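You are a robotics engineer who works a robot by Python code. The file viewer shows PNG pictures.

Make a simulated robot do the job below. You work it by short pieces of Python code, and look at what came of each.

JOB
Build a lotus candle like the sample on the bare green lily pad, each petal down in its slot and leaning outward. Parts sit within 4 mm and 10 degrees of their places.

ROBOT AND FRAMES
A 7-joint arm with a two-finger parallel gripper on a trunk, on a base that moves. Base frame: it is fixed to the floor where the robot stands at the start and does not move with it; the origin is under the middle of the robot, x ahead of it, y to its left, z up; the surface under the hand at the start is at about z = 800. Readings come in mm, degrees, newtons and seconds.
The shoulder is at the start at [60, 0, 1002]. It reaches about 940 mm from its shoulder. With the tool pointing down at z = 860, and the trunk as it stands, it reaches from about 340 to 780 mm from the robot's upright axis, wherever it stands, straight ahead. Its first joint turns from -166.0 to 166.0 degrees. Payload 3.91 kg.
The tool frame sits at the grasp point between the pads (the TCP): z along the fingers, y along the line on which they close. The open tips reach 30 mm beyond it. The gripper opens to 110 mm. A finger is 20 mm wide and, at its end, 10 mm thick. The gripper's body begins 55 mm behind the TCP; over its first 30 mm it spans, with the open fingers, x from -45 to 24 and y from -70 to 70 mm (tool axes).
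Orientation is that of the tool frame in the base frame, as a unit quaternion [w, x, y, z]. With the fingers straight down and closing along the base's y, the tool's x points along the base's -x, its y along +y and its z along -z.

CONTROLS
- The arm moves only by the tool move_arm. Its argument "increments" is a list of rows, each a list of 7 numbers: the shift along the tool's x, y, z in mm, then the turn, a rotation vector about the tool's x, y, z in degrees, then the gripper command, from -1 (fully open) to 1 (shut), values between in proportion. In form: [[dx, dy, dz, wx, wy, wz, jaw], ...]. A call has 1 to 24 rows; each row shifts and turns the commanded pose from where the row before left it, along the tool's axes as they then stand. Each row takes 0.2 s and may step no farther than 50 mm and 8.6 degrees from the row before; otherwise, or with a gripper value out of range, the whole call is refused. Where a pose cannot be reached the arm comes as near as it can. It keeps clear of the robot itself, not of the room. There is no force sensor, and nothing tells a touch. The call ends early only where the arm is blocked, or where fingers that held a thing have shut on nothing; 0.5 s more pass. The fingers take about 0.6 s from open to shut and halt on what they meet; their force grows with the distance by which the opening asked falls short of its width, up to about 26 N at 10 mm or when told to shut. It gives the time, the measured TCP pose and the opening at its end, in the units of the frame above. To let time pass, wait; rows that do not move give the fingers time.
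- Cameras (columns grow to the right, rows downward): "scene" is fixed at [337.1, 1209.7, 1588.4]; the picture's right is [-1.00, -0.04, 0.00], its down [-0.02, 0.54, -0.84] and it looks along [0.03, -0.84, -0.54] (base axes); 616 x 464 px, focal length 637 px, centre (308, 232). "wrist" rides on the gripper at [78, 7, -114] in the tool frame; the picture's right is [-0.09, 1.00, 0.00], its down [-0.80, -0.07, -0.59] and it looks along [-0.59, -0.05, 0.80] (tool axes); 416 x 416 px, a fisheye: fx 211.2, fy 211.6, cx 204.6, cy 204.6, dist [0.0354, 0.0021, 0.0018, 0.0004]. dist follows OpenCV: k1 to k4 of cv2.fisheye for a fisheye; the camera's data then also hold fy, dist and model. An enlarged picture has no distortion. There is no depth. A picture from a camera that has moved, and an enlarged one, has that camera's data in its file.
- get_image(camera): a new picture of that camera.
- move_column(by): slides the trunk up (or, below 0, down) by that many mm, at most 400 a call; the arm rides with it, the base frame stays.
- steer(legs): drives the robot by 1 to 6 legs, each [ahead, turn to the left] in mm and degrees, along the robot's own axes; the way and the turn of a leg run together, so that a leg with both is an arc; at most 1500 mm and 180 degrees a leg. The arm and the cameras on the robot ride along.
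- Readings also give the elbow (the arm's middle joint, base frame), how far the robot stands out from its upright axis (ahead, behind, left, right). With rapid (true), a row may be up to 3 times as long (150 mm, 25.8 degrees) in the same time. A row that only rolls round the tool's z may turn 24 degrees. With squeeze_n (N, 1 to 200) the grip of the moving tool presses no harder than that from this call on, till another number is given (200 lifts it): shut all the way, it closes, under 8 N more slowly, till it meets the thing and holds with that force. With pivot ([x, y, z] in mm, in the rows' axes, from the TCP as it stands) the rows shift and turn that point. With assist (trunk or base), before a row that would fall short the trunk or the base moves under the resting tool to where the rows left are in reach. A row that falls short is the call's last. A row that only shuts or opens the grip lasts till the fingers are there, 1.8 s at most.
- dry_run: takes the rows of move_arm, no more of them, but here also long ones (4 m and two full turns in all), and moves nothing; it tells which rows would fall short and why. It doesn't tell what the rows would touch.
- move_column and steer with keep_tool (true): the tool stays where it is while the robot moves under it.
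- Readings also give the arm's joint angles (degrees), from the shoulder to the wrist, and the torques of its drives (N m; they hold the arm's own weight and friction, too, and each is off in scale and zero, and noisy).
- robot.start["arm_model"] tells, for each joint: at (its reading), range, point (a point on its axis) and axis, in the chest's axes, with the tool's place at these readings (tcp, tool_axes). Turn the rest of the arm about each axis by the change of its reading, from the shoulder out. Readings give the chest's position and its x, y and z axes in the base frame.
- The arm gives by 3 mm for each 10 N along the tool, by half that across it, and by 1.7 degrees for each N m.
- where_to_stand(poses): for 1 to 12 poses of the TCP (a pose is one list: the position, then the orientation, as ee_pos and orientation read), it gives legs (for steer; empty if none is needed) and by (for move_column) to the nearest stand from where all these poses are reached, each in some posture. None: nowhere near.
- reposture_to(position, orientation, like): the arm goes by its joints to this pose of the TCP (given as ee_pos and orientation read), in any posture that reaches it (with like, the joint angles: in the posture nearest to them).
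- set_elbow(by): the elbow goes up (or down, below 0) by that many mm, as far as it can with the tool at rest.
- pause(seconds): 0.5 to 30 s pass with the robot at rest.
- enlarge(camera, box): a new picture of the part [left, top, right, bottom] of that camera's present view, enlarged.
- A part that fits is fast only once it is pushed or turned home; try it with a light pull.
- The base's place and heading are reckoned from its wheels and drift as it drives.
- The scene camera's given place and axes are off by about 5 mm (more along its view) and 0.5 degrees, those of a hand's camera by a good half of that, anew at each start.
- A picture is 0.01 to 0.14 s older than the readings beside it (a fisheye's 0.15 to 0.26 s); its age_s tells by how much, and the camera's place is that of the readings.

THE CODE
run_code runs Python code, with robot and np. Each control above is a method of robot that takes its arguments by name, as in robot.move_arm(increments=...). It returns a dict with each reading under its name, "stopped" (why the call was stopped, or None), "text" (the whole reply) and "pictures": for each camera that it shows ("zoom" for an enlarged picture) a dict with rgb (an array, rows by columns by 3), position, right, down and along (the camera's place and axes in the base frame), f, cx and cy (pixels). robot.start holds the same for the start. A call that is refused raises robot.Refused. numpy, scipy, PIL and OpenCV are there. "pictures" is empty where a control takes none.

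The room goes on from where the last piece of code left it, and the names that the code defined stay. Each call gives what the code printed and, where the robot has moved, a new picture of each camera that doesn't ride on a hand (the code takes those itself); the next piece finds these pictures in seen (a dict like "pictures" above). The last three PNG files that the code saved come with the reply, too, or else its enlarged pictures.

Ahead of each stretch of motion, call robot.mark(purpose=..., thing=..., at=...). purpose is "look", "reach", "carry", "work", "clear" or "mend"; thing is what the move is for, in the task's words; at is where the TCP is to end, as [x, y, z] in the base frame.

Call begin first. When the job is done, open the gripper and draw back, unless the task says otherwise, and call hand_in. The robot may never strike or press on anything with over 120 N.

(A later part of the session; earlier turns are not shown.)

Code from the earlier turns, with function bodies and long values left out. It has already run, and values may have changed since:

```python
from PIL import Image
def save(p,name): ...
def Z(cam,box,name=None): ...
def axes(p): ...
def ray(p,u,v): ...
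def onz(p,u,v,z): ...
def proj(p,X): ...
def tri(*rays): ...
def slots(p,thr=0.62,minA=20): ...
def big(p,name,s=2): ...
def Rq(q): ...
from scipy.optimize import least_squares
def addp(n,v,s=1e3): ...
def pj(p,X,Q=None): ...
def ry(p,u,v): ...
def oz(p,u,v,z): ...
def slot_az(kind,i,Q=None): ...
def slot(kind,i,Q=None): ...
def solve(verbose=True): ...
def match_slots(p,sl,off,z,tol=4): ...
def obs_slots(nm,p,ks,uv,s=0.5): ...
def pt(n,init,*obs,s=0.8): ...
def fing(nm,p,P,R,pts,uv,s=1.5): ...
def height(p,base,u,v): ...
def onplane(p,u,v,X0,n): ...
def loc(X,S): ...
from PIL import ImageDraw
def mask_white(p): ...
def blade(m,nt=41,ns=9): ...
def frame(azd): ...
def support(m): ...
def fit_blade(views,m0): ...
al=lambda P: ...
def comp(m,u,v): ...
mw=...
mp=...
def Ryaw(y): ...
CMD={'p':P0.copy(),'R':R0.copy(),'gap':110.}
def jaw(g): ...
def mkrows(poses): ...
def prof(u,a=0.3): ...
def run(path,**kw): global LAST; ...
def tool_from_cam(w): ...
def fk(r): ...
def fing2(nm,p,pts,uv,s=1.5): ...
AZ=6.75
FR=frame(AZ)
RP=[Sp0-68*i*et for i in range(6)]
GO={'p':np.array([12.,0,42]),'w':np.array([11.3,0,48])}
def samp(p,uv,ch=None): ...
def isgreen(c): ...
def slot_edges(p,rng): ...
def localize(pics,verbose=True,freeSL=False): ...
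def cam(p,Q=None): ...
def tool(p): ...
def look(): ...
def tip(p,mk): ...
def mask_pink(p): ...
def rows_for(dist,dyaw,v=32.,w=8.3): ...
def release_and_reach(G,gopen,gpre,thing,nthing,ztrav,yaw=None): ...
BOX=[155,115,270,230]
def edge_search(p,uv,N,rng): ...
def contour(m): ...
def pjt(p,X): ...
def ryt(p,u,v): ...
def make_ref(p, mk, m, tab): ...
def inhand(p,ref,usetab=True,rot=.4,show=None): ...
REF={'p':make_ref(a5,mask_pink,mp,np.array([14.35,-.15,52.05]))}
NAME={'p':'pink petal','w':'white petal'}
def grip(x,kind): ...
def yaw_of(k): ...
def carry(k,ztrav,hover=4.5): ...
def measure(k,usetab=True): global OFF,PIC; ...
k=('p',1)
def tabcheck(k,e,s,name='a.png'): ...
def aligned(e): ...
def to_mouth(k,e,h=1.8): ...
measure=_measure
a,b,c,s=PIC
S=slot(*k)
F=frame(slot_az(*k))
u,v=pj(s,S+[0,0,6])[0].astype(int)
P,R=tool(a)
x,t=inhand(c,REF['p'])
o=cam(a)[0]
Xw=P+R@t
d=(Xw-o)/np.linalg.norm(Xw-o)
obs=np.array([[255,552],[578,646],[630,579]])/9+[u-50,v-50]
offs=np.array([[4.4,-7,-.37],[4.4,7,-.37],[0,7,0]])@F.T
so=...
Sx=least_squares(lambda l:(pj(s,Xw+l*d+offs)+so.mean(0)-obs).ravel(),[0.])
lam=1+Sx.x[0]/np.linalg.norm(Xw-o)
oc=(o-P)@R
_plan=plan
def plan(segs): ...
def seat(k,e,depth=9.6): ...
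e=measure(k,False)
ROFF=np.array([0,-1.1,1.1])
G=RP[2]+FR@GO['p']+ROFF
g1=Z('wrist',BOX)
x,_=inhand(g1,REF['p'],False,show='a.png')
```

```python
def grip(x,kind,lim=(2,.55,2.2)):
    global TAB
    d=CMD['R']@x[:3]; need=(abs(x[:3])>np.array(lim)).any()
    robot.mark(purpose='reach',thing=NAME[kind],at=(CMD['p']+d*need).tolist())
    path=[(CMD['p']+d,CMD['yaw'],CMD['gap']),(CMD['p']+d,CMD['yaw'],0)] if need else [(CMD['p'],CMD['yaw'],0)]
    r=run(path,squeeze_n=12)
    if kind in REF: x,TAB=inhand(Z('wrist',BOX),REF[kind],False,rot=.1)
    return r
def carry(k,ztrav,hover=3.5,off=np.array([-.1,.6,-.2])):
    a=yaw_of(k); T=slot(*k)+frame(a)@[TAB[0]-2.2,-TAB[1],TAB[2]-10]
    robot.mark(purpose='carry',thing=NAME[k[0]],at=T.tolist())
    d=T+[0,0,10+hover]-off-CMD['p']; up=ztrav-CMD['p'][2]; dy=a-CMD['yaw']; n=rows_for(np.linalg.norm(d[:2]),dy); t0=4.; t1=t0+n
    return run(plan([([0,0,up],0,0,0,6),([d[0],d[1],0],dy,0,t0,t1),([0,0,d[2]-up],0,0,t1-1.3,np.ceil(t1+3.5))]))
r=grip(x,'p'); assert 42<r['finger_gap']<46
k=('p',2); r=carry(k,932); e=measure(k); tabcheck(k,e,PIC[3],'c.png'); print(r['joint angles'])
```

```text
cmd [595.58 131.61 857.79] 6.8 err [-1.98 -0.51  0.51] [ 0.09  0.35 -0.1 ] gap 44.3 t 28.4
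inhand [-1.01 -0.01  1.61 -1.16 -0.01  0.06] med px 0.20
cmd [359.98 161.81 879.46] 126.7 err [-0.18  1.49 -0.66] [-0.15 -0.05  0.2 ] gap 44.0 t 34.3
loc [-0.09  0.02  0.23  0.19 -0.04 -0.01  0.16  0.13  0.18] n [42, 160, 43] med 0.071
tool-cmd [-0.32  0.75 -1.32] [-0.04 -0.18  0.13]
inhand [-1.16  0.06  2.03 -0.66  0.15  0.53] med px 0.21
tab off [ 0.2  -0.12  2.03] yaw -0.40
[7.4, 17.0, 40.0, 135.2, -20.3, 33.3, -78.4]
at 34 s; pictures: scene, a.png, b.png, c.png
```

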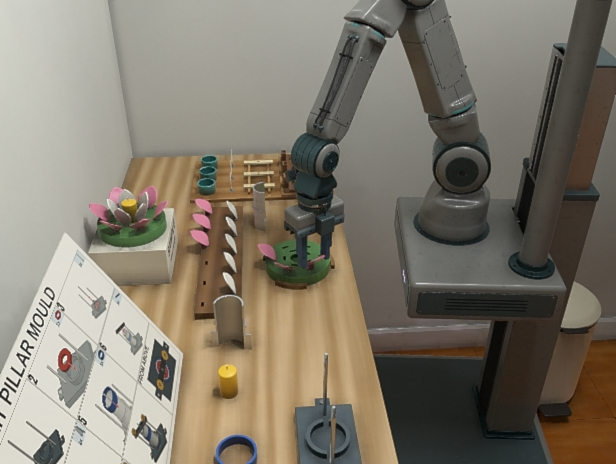

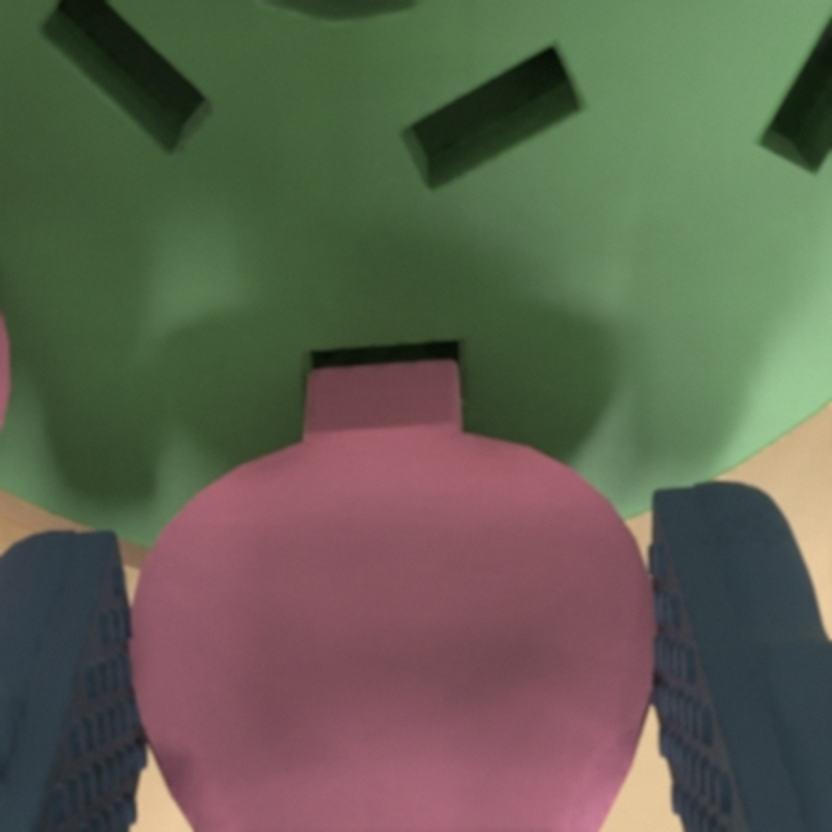

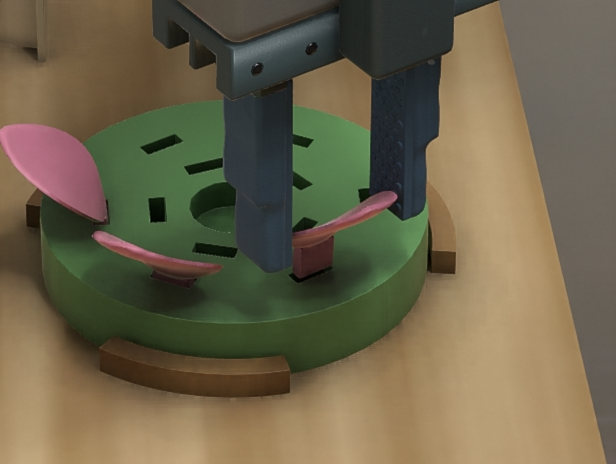

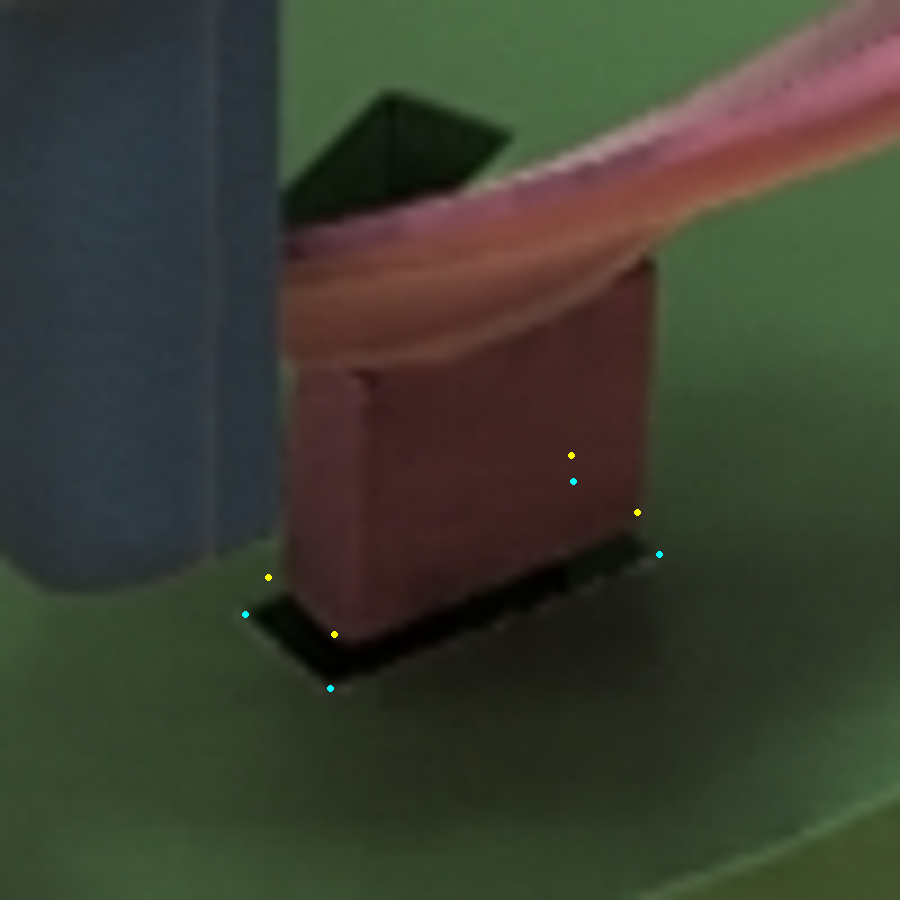

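```python
e[1]=.05
seat(k,e,9.8); e=measure(k,False)
```

```text
cmd [360.26 161.52 867.63] 126.7 err [-1.86  0.58 -1.33] [-0.1 -0.2  0.2] gap 44.0 t 35.8
loc [-1.71 -0.41  0.27  0.22 -0.06  0.12  0.15  0.14  0.18] n [44, 160, 51] med 0.072
tool-cmd [-0.35  0.84 -0.48] [ 0.02 -0.31  0.22]
inhand [-0.94  0.05  1.89 -0.27 -0.09  0.38] med px 0.21
tab off [-0.24 -0.58 -8.87] yaw -0.17
at 36 s; pictures: scene, a.png, b.png
```

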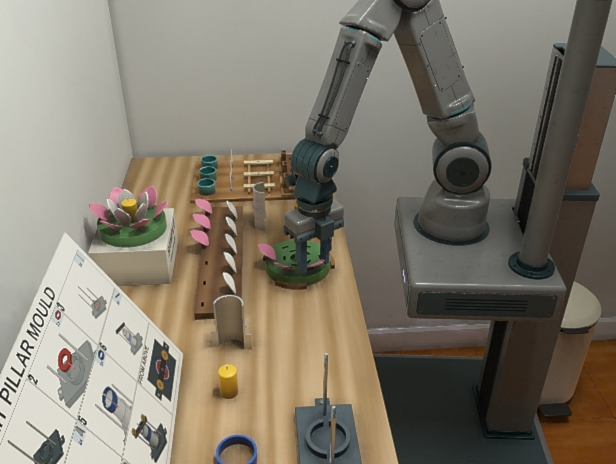

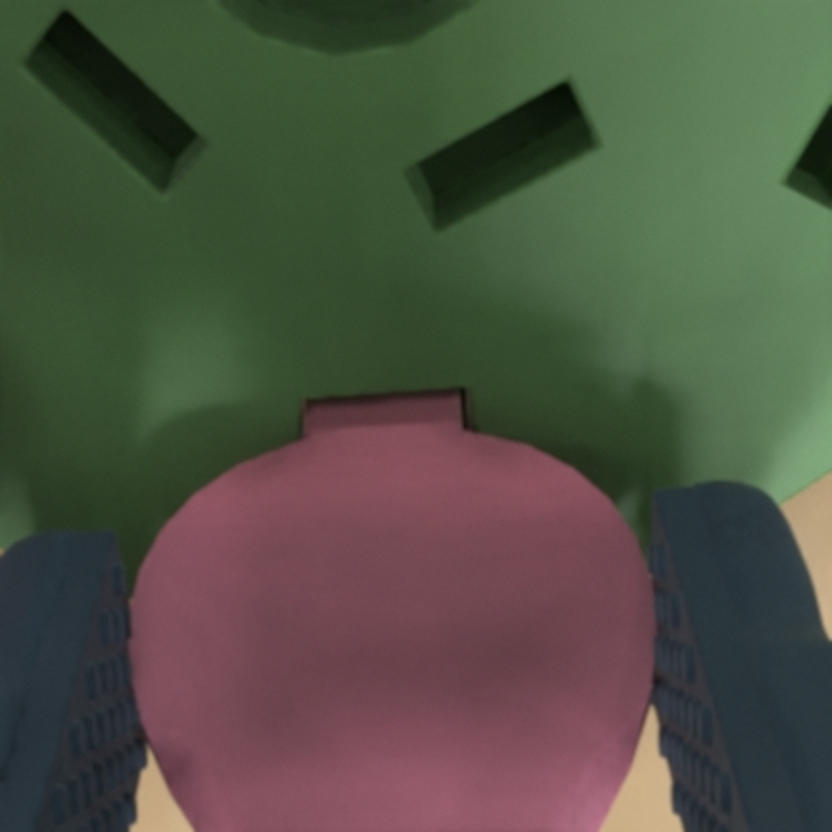

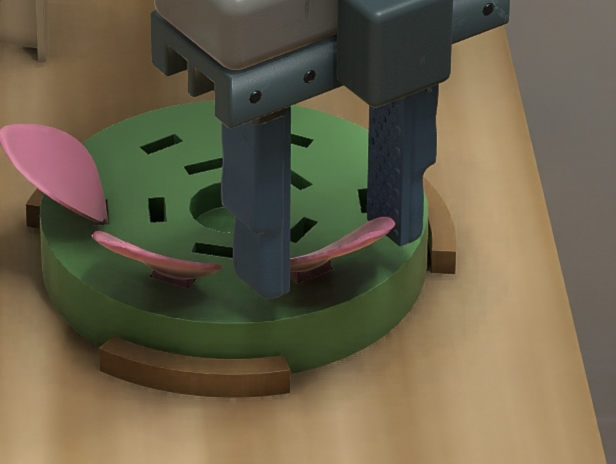

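```python
ROFF=np.array([0.5,-1.0,0.0])
G=RP[3]+FR@GO['p']+ROFF
WMAX=[13.]
def rows_for(dist,dyaw,v=32.):
    n=max(dist/v,abs(dyaw)/WMAX[0],min(abs(dyaw)/8.3,11)); return max(n+2.5,5)
def tryrun(mk):
    try: return run(mk())
    except robot.Refused as ex:
        print('refused',ex); assert WMAX[0]>8.3; WMAX[0]=8.3; return run(mk())
def release_and_reach(G,gopen,gpre,thing,nthing,ztrav,yaw=None):
    yaw=AZ if yaw is None else yaw
    up=ztrav-CMD['p'][2]
    robot.mark(purpose='clear',thing=thing,at=(CMD['p']+[0,0,up]).tolist())
    run([(CMD['p'],CMD['yaw'],gopen)])
    d=G-CMD['p']; dy=yaw-CMD['yaw']
    robot.mark(purpose='reach',thing=nthing,at=G.tolist())
    def mk():
        t0=3.0; t1=t0+rows_for(np.linalg.norm(d[:2]),dy)
        return plan([([0,0,up],0,0,0,4.5),([d[0],d[1],0],dy,0,t0,t1),([0,0,0],0,gpre-gopen,4,5),([0,0,d[2]-up],0,0,t1-1.5,np.ceil(t1+3))])
    return tryrun(mk)
r=release_and_reach(G,50,57,'pink petal','pink petal',912)
g1=Z('wrist',BOX); x,_=inhand(g1,REF['p'],False,show='a.png')
Z('scene',[245,205,345,305],'b.png'); Z('scene',[130,160,240,270],'c.png');
```

```text
cmd [360.26 161.52 867.63] 126.7 err [-1.96  0.58 -1.53] [-0.1 -0.2  0.2] gap 50.0 t 36.4
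refused row 6 steps farther than a row can; nothing moved
cmd [604.07  64.18 856.69] 6.8 err [-1.47  0.32 -1.19] [0.11 0.12 0.13] gap 56.8 t 41.6
inhand [ 1.01  0.1  -0.67 -0.35 -0.18  0.16] med px 0.21
at 42 s; pictures: scene, a.png, b.png, c.png
```

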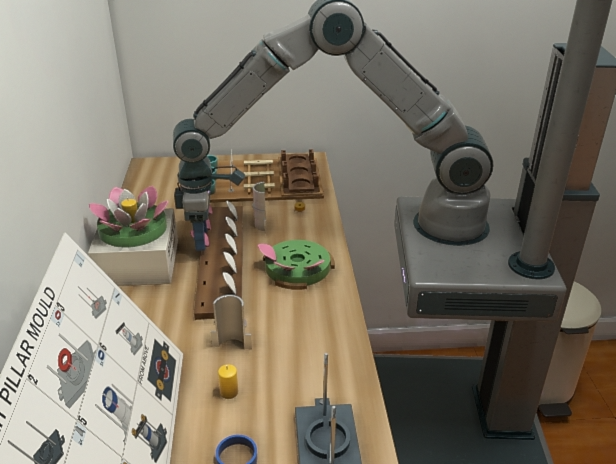

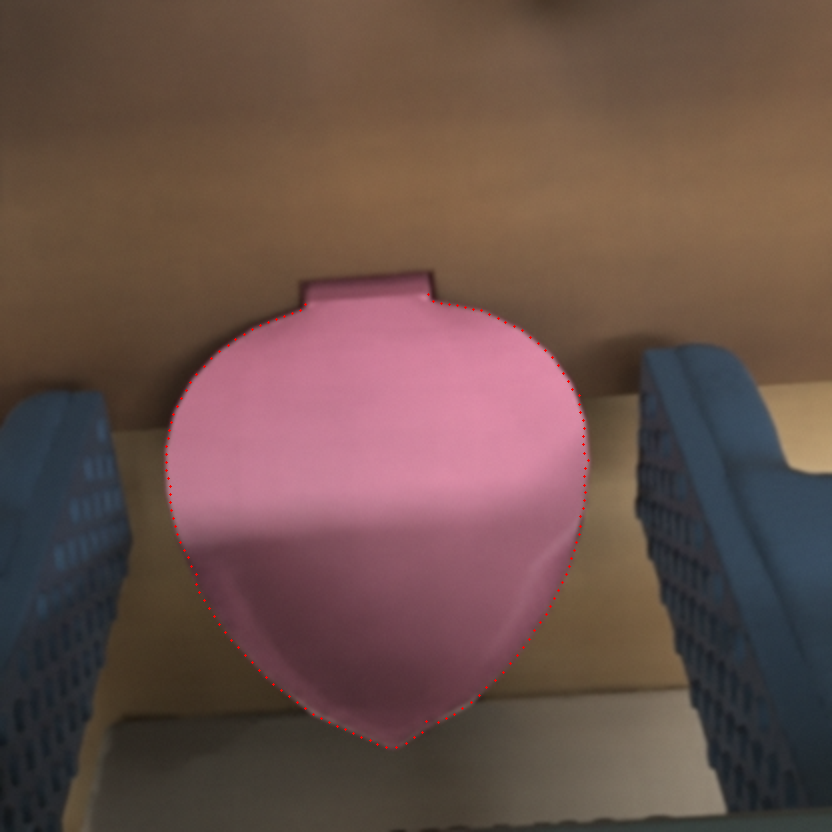

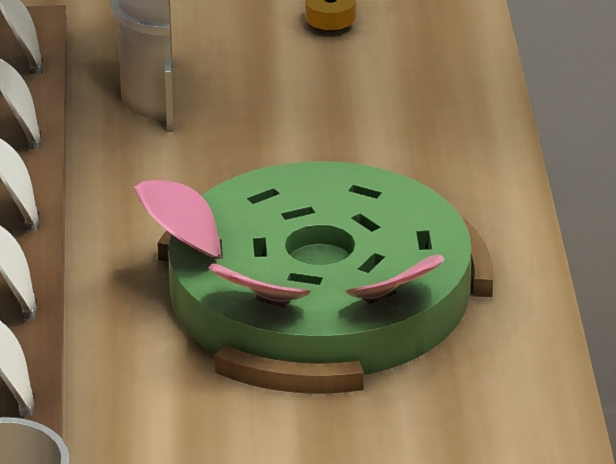

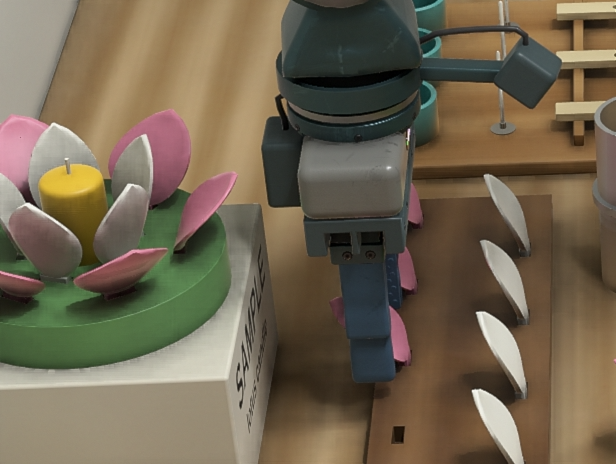

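```python
WMAX[0]=8.5
def tryrun(mk): return run(mk())
r=grip(x,'p'); assert 42<r['finger_gap']<46
k=('p',3); r=carry(k,932,hover=4); e=measure(k); tabcheck(k,e,PIC[3],'c.png'); print(r['joint angles'])
```

```text
cmd [604.07  64.18 856.69] 6.8 err [-0.07  1.22 -0.29] [0.11 0.12 0.13] gap 44.2 t 43.0
inhand [ 0.11 -0.03 -0.55 -0.04 -0.01  0.23] med px 0.15
cmd [335.46 107.69 877.8 ] 186.7 err [-0.86  0.51 -0.4 ] [0.11 0.01 0.04] gap 44.2 t 50.3
loc [-0.13  2.24 -1.28 -0.58  0.11  0.07  0.23  0.15  0.2 ] n [43, 140, 41] med 0.072
tool-cmd [ 0.25  1.31 -1.36] [-0.37 -0.    0.  ]
inhand [ 0.06  0.   -0.64 -0.17  0.34  0.14] med px 0.19
tab off [-0.51 -0.27  3.01] yaw -0.14
[25.8, 13.1, 50.8, 142.8, -20.2, 30.3, -144.9]
at 50 s; pictures: scene, a.png, b.png, c.png
```

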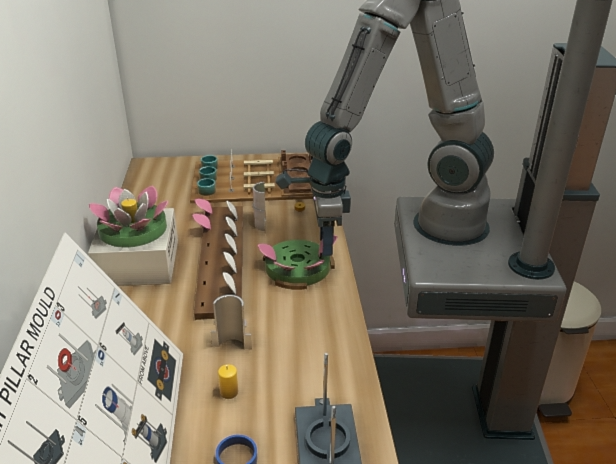

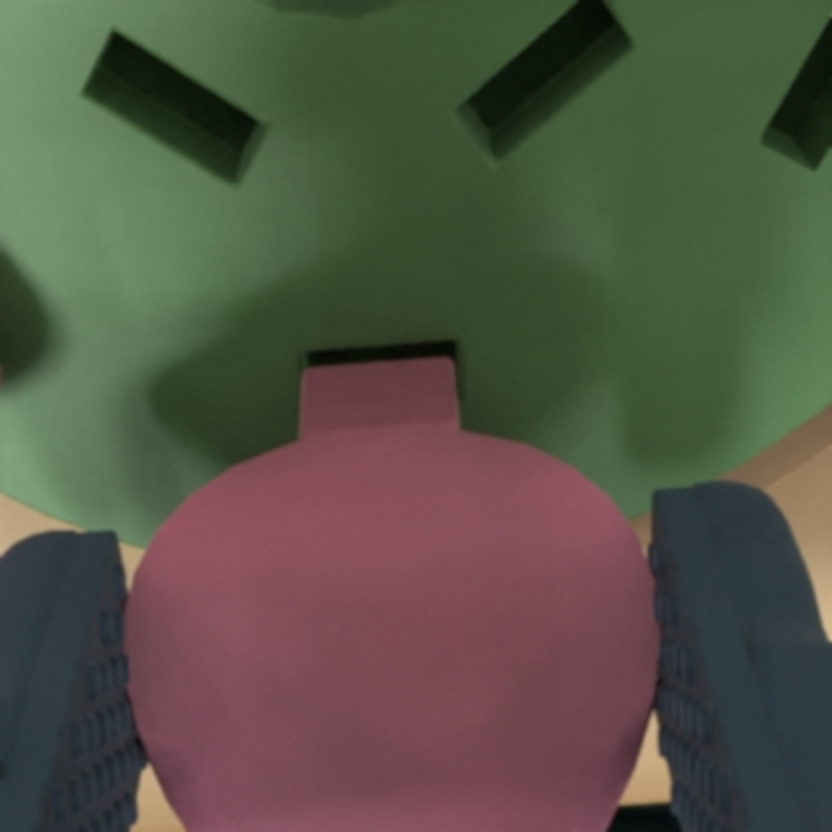

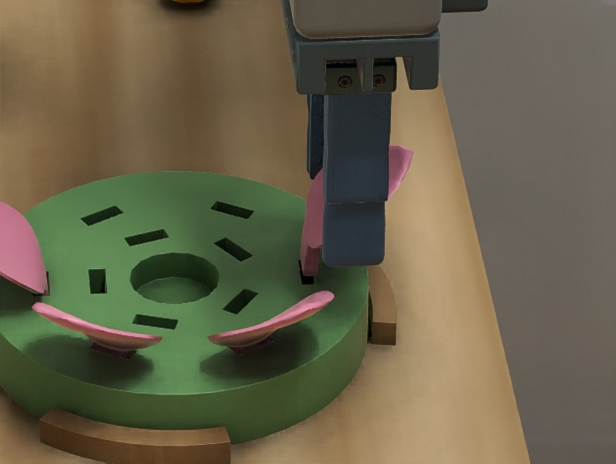

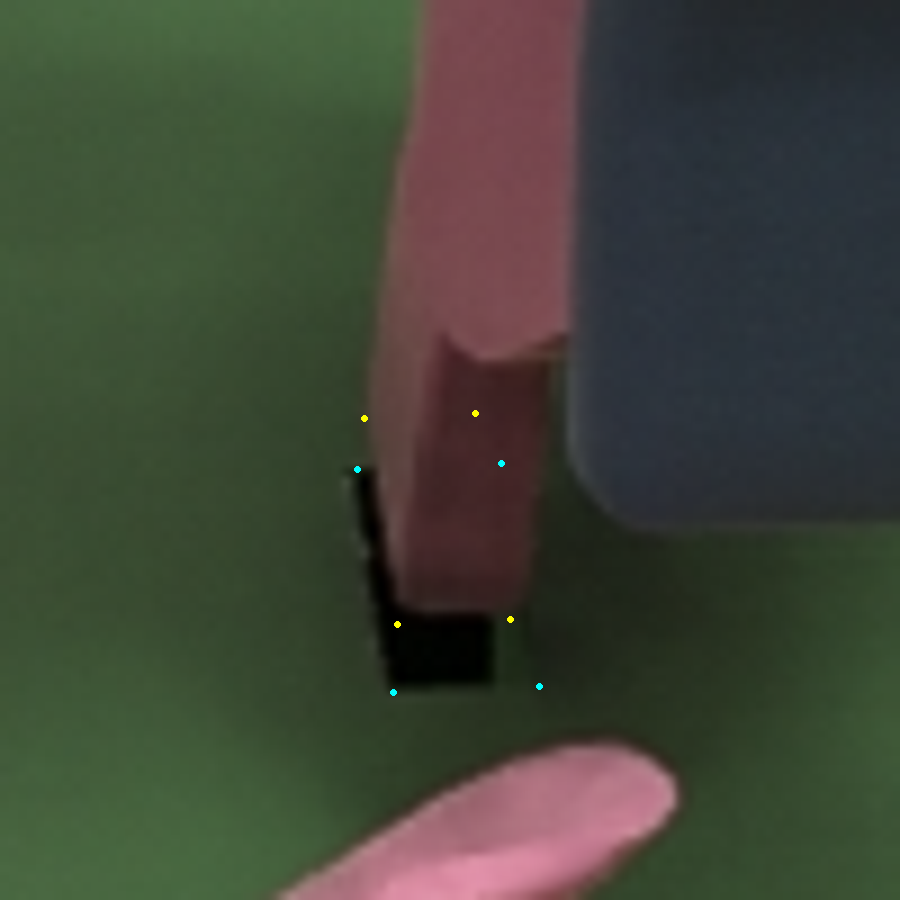

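```python
e[0]=-.25
seat(k,e,10.0); e=measure(k,False)
```

```text
cmd [335.45 107.42 864.8 ] 186.7 err [-1.75  0.88  1.4 ] [0.11 0.12 0.16] gap 44.2 t 51.8
loc [ 0.2   1.13 -0.89 -0.28  0.05 -0.19  0.22  0.16  0.19] n [43, 140, 50] med 0.067
tool-cmd [0.11 0.86 0.11] [-0.12 -0.01 -0.1 ]
inhand [ 0.16 -0.   -0.61 -0.09  0.75  0.15] med px 0.21
tab off [-0.6   0.2  -8.47] yaw -0.25
at 52 s; pictures: scene, a.png, b.png
```

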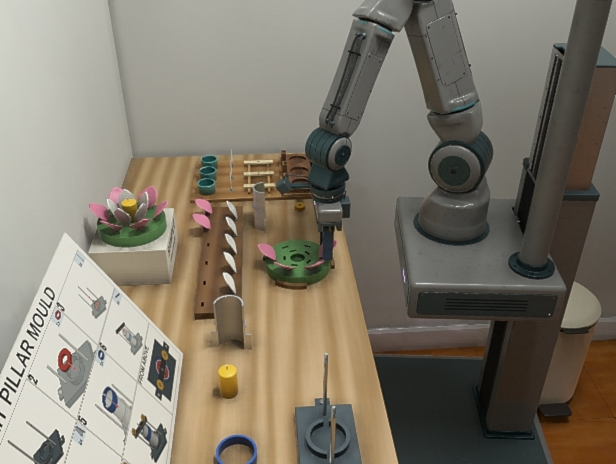

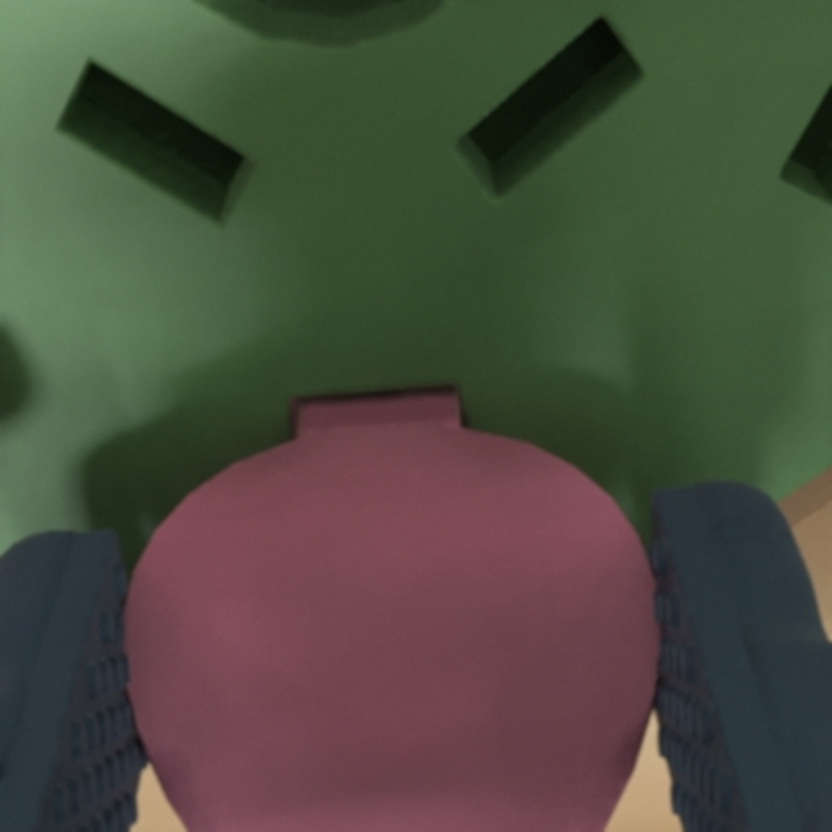

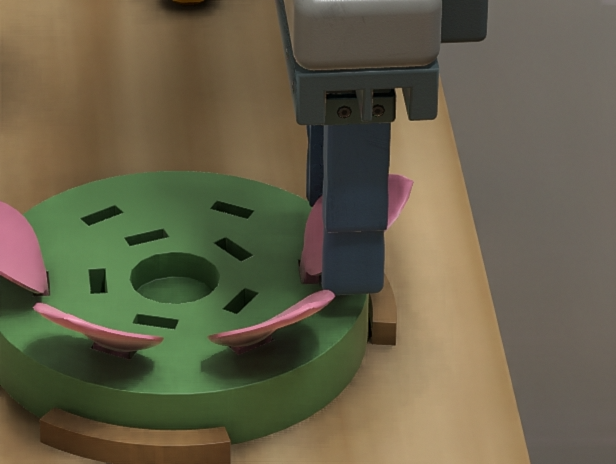

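```python
ROFF=np.array([0.3,-1.0,0.3])
G=RP[4]+FR@GO['p']+ROFF
r=release_and_reach(G,50,57,'pink petal','pink petal',938)
g1=Z('wrist',BOX); x,_=inhand(g1,REF['p'],False,show='a.png')
def overlay(keys,name='b.png'):
    s=Z('scene',[253,207,343,297]); im=Image.fromarray(s['rgb']).resize((1232,928),Image.BICUBIC); dr=ImageDraw.Draw(im)
    for kk in keys:
        B=blade(mp if kk[0]=='p' else mw,21).mean(0)[:,[0,-1]].reshape(-1,3)
        for u,v in pj(s,slot(*kk)+B@frame(slot_az(*kk)).T)*2: dr.ellipse([u-1.5,v-1.5,u+1.5,v+1.5],fill=(255,255,0) if kk[0]=='p' else (255,0,0))
    im.save(name); return s
overlay([('p',i) for i in range(4)]);
```

```text
cmd [335.45 107.42 864.8 ] 186.7 err [-1.45 -1.42 -1.4 ] [0.11 0.12 0.16] gap 50.2 t 52.4
cmd [611.86  -3.35 856.99] 6.8 err [-1.16  0.85  0.11] [0.1  0.24 0.02] gap 56.6 t 59.3
inhand [ 0.46  0.37  0.35 -0.29 -1.2   0.27] med px 0.24
at 59 s; pictures: scene, a.png, b.png
```

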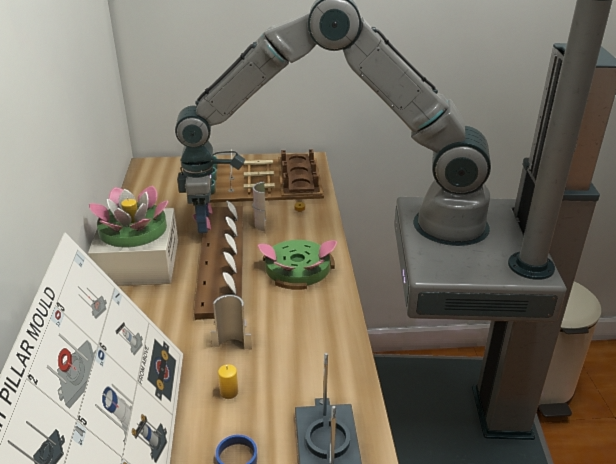

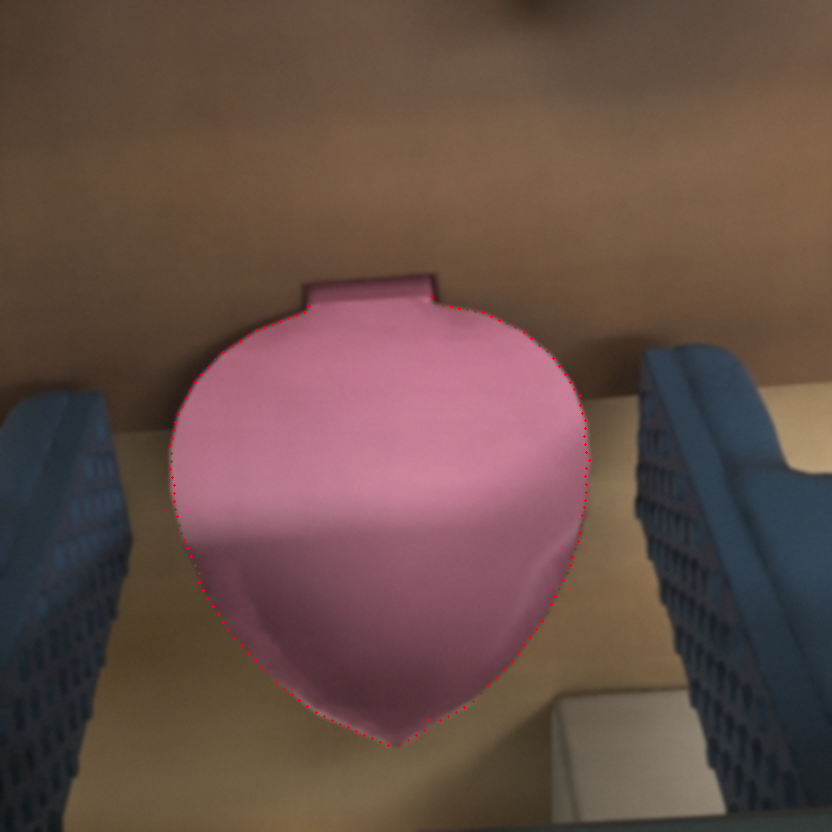

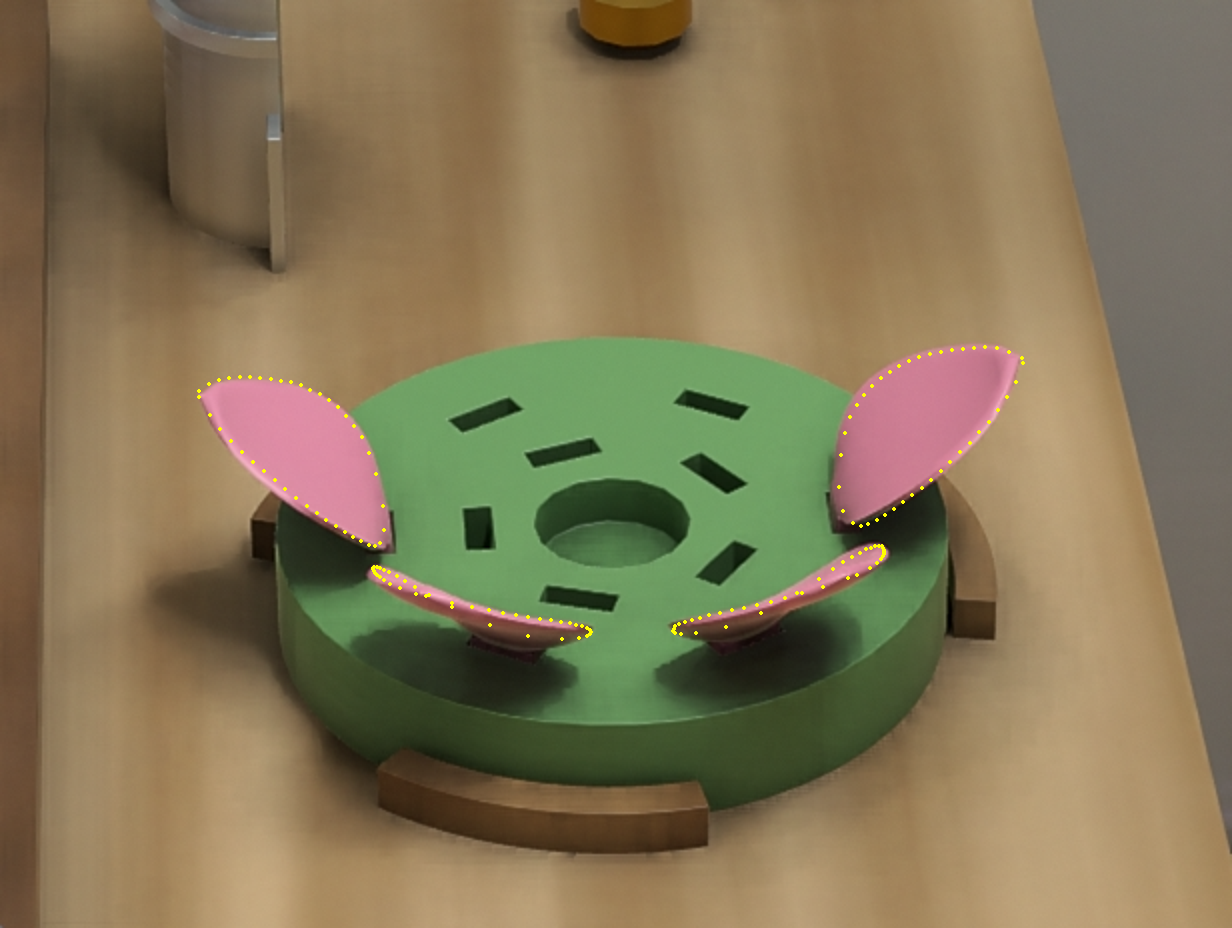

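```python
def carry(k,ztrav,hover=4,off=np.array([-.1,.7,-.6])):
    a=yaw_of(k); T=slot(*k)+frame(a)@[TAB[0]-2.2,-TAB[1],TAB[2]-10]
    robot.mark(purpose='carry',thing=NAME[k[0]],at=T.tolist())
    d=T+[0,0,10+hover]-off-CMD['p']; up=ztrav-CMD['p'][2]; dy=a-CMD['yaw']; n=rows_for(np.linalg.norm(d[:2]),dy); ex=1. if up>90 else 0.; t0=4.+ex*.5; t1=t0+n
    return run(plan([([0,0,up],0,0,0,6+ex),([d[0],d[1],0],dy,0,t0,t1),([0,0,d[2]-up],0,0,t1-1.3-ex,np.ceil(t1+3.5))]))
r=grip(x,'p'); assert 42<r['finger_gap']<46
k=('p',4); r=carry(k,960); e=measure(k); tabcheck(k,e,PIC[3],'c.png'); print(r['joint angles'])
```

```text
cmd [611.86  -3.35 856.99] 6.8 err [0.54 0.95 0.61] [0.1  0.24 0.02] gap 44.1 t 60.7
inhand [ 0.31 -0.01  0.41 -0.02 -0.02  0.08] med px 0.28
cmd [371.06  59.77 879.16] -113.3 err [0.14 0.23 0.14] [ 0.06 -0.1   0.02] gap 43.7 t 66.6
loc [-0.06  0.93 -1.01 -0.05 -0.06 -0.03  0.26  0.17  0.24] n [49, 120, 42] med 0.047
tool-cmd [0.23 0.8  0.05] [ 0.19 -0.07  0.02]
inhand [ 0.3   0.    0.55 -0.32 -0.35  0.31] med px 0.24
tab off [-0.25  0.46  4.49] yaw -0.29
[-12.9, 10.6, -2.2, 139.1, 1.1, 30.3, 123.0]
at 67 s; pictures: scene, a.png, b.png, c.png
```

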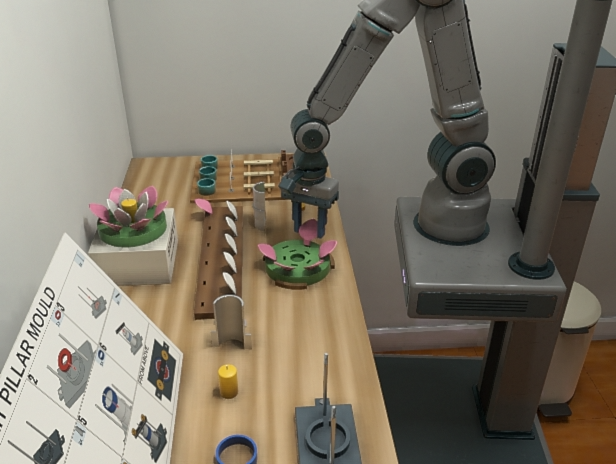

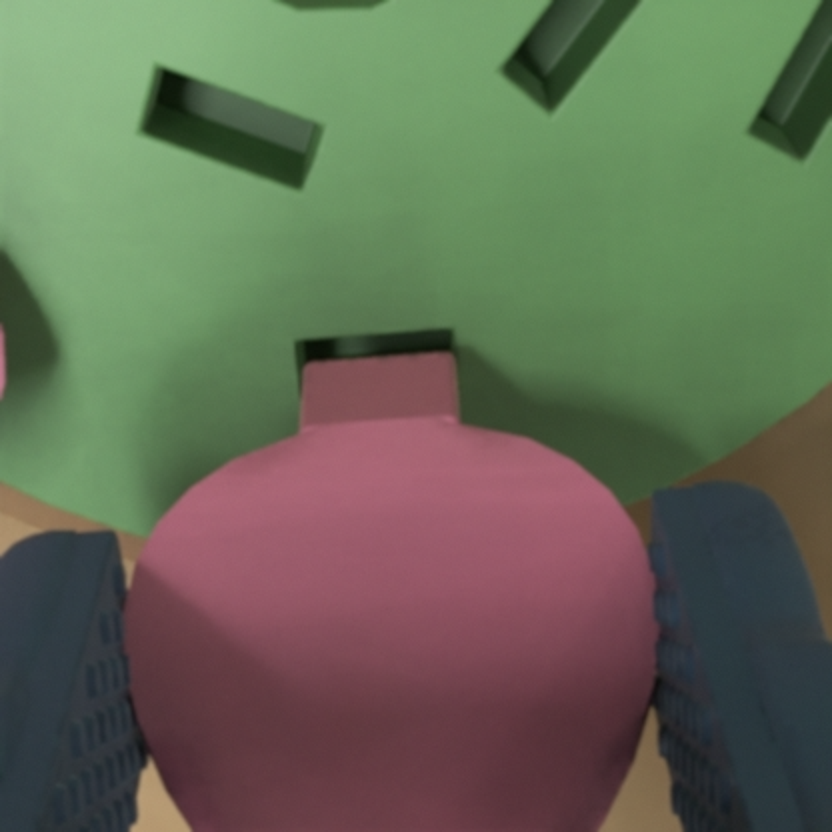

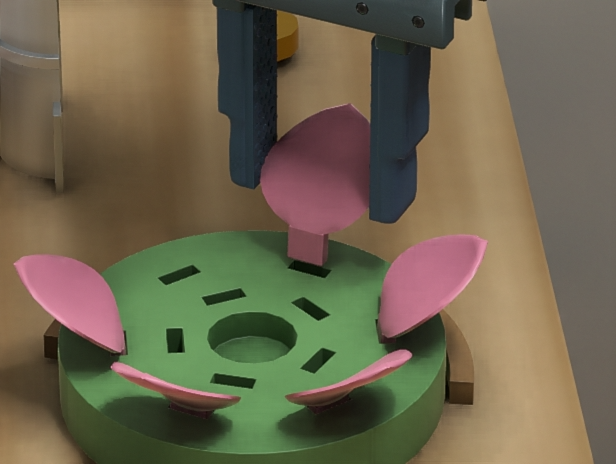

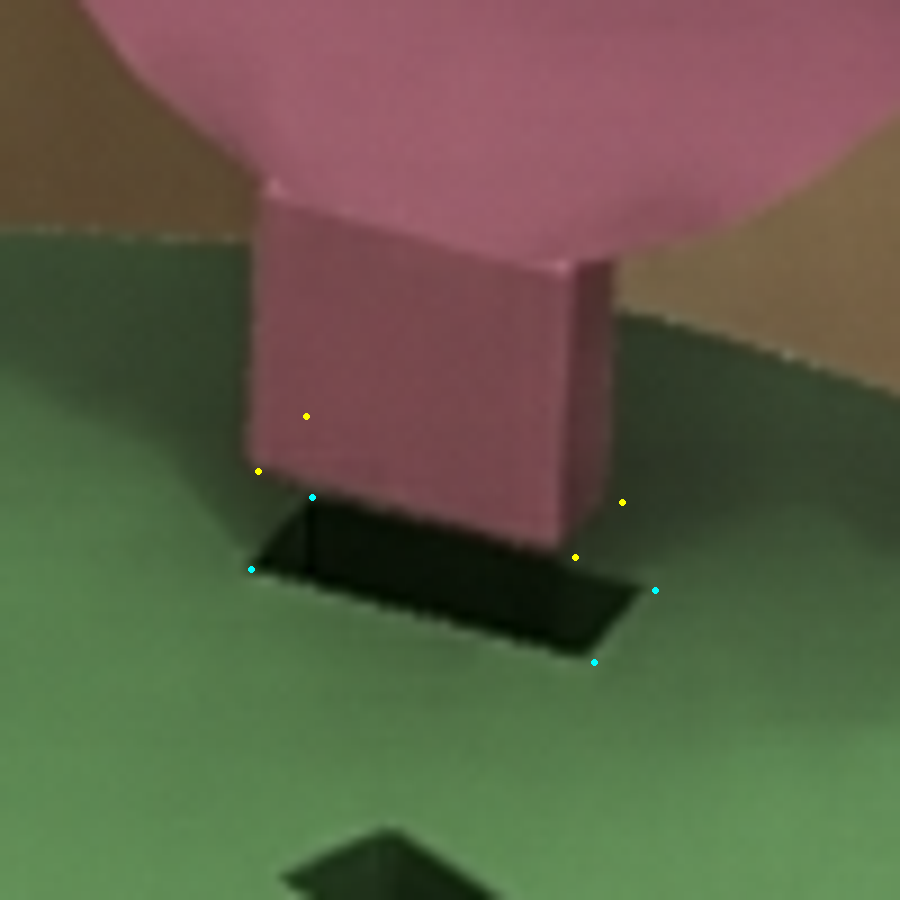

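```python
e[1]=.6; e[0]=-.2
seat(k,e,10.0); e=measure(k,False)
```

```text
cmd [370.51  60.   864.67] -113.3 err [-2.11  0.1  -0.57] [ 0.06 -0.1   0.02] gap 43.9 t 68.1
loc [-0.04  0.6  -1.   -0.03 -0.06  0.01  0.27  0.19  0.25] n [35, 120, 46] med 0.051
tool-cmd [ 0.    0.98 -0.49] [ 0.21 -0.1   0.14]
inhand [ 0.49  0.01  0.46 -0.19 -1.16  0.3 ] med px 0.19
tab off [ -0.13  -0.49 -10.62] yaw -0.16
at 68 s; pictures: scene, a.png, b.png
```

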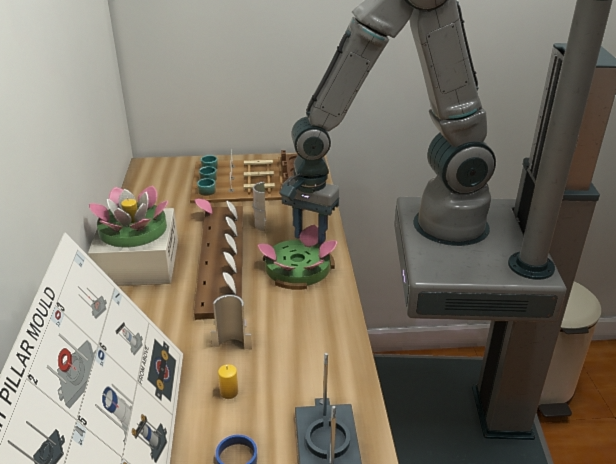

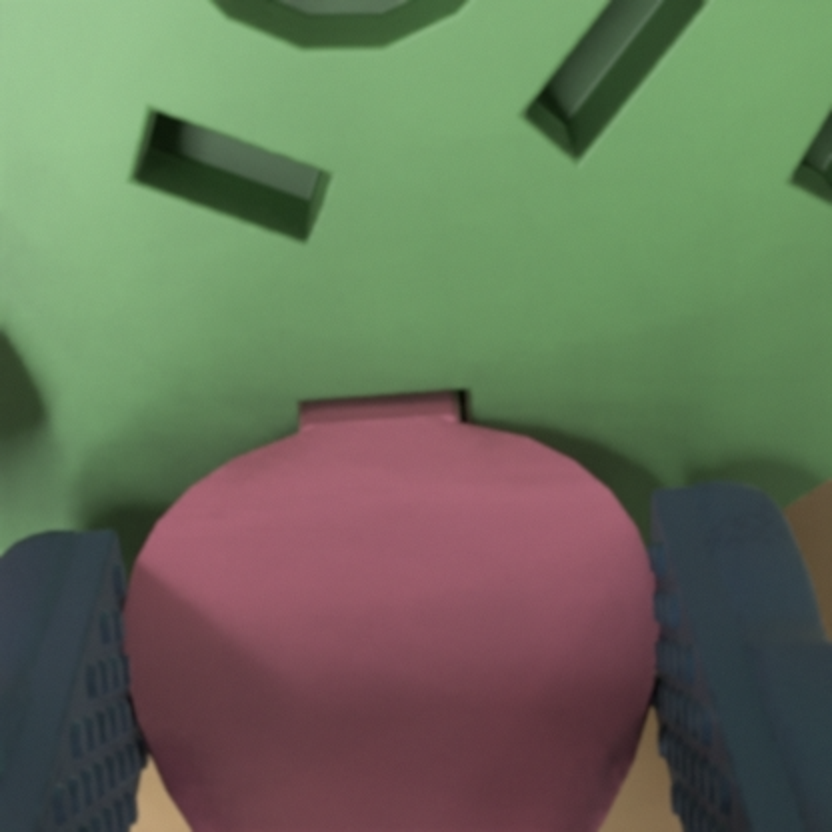

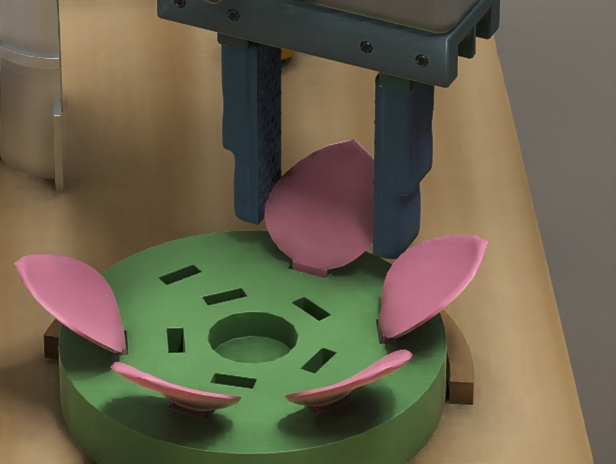

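```python
ROFF=np.array([0.2,-0.6,0.2])
G=RP[5]+FR@GO['p']+ROFF
r=release_and_reach(G,50,57,'pink petal','pink petal',946)
g1=Z('wrist',BOX); x,_=inhand(g1,REF['p'],False,show='a.png')
overlay([('p',i) for i in range(5)]);
```

```text
cmd [370.51  60.   864.67] -113.3 err [-1.11  1.9  -0.47] [ 0.06 -0.1   0.02] gap 49.7 t 68.7
cmd [619.76 -70.48 856.89] 6.8 err [-1.76 -0.32 -0.99] [0.1  0.24 0.13] gap 57.0 t 74.0
inhand [ 0.24  1.15 -1.65 -0.05 -1.73  0.39] med px 0.23
at 74 s; pictures: scene, a.png, b.png
```

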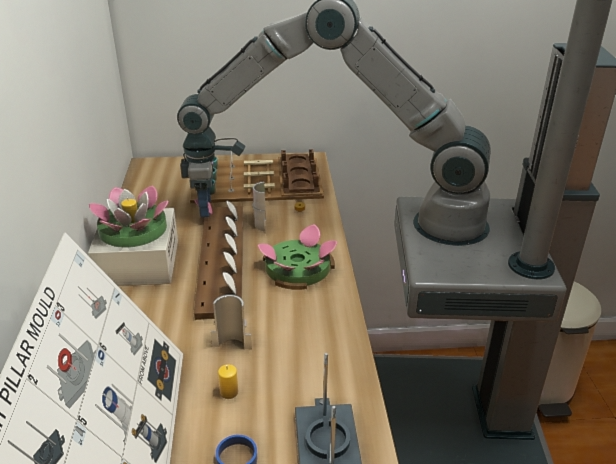

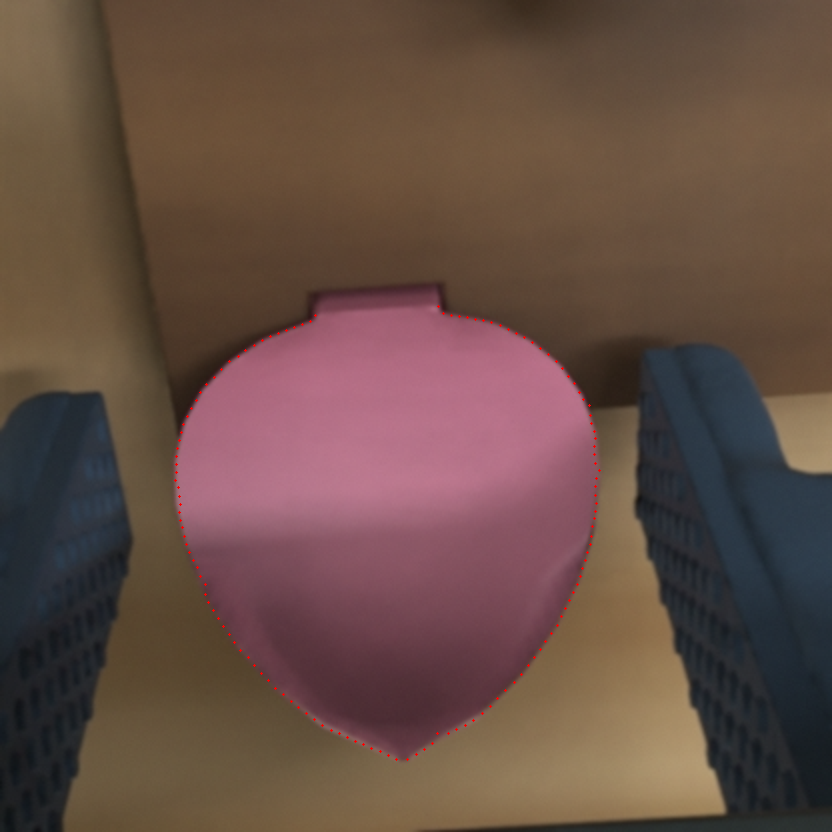

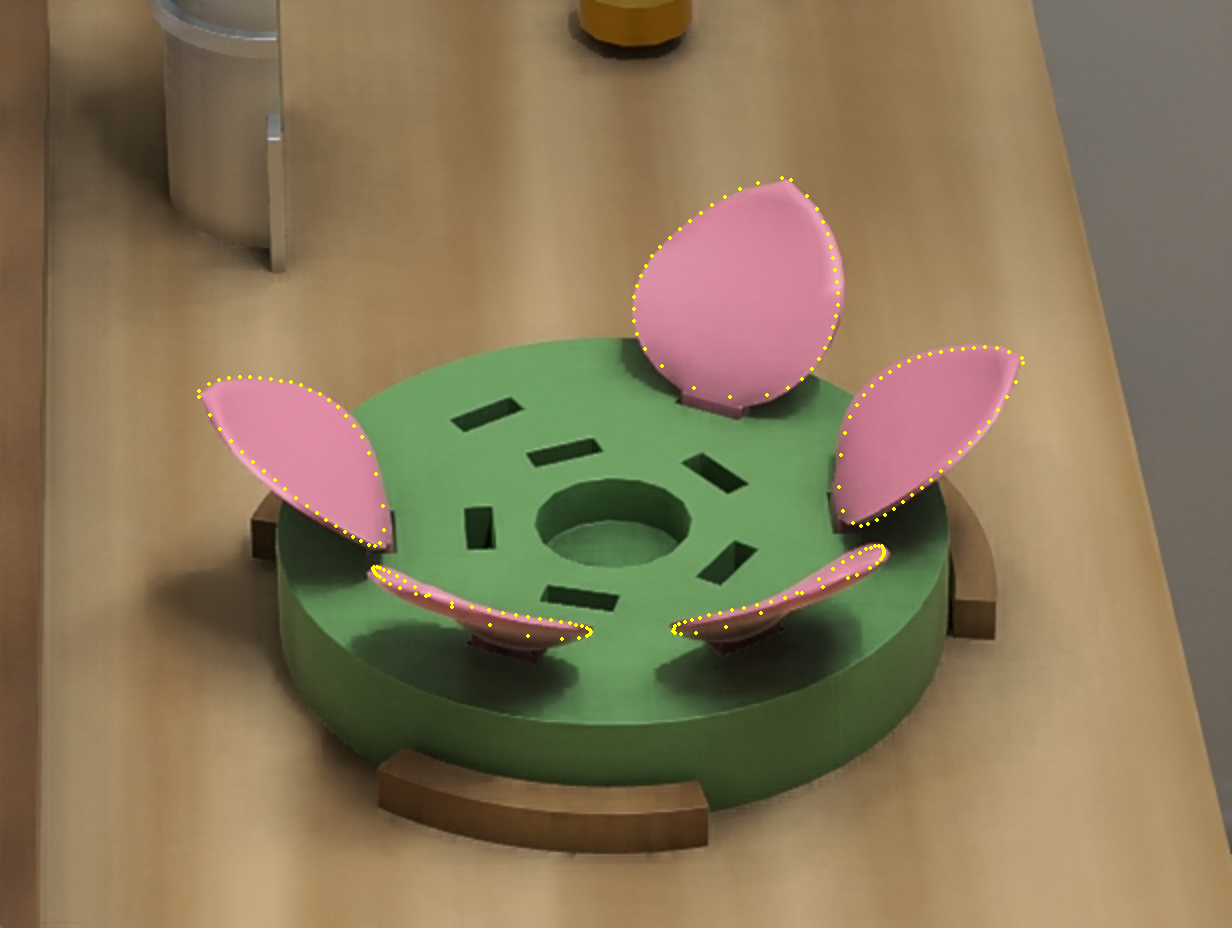

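```python
r=grip(x,'p'); assert 42<r['finger_gap']<46
k=('p',5); r=carry(k,965); e=measure(k); tabcheck(k,e,PIC[3],'c.png')
```

```text
cmd [619.38 -69.37 858.54] 6.8 err [-0.78 -1.23 -0.54] [0.1  0.24 0.13] gap 43.8 t 75.5
inhand [ 0.3  -0.03  1.16 -0.   -0.03  0.03] med px 0.34
cmd [430.36  66.9  879.92] -53.3 err [-1.56 -0.3   0.18] [0.41 0.05 0.04] gap 43.9 t 79.6
loc [-0.96  0.18 -0.74 -0.11 -0.03  0.12  0.25  0.17  0.23] n [32, 109, 29] med 0.041
tool-cmd [ 0.14 -0.19 -0.17] [0.28 0.11 0.12]
inhand [ 0.36 -0.01  0.86 -0.2   0.04  0.15] med px 0.16
tab off [ 0.5  -0.16  4.83] yaw -0.03
at 80 s; pictures: scene, a.png, b.png, c.png
```

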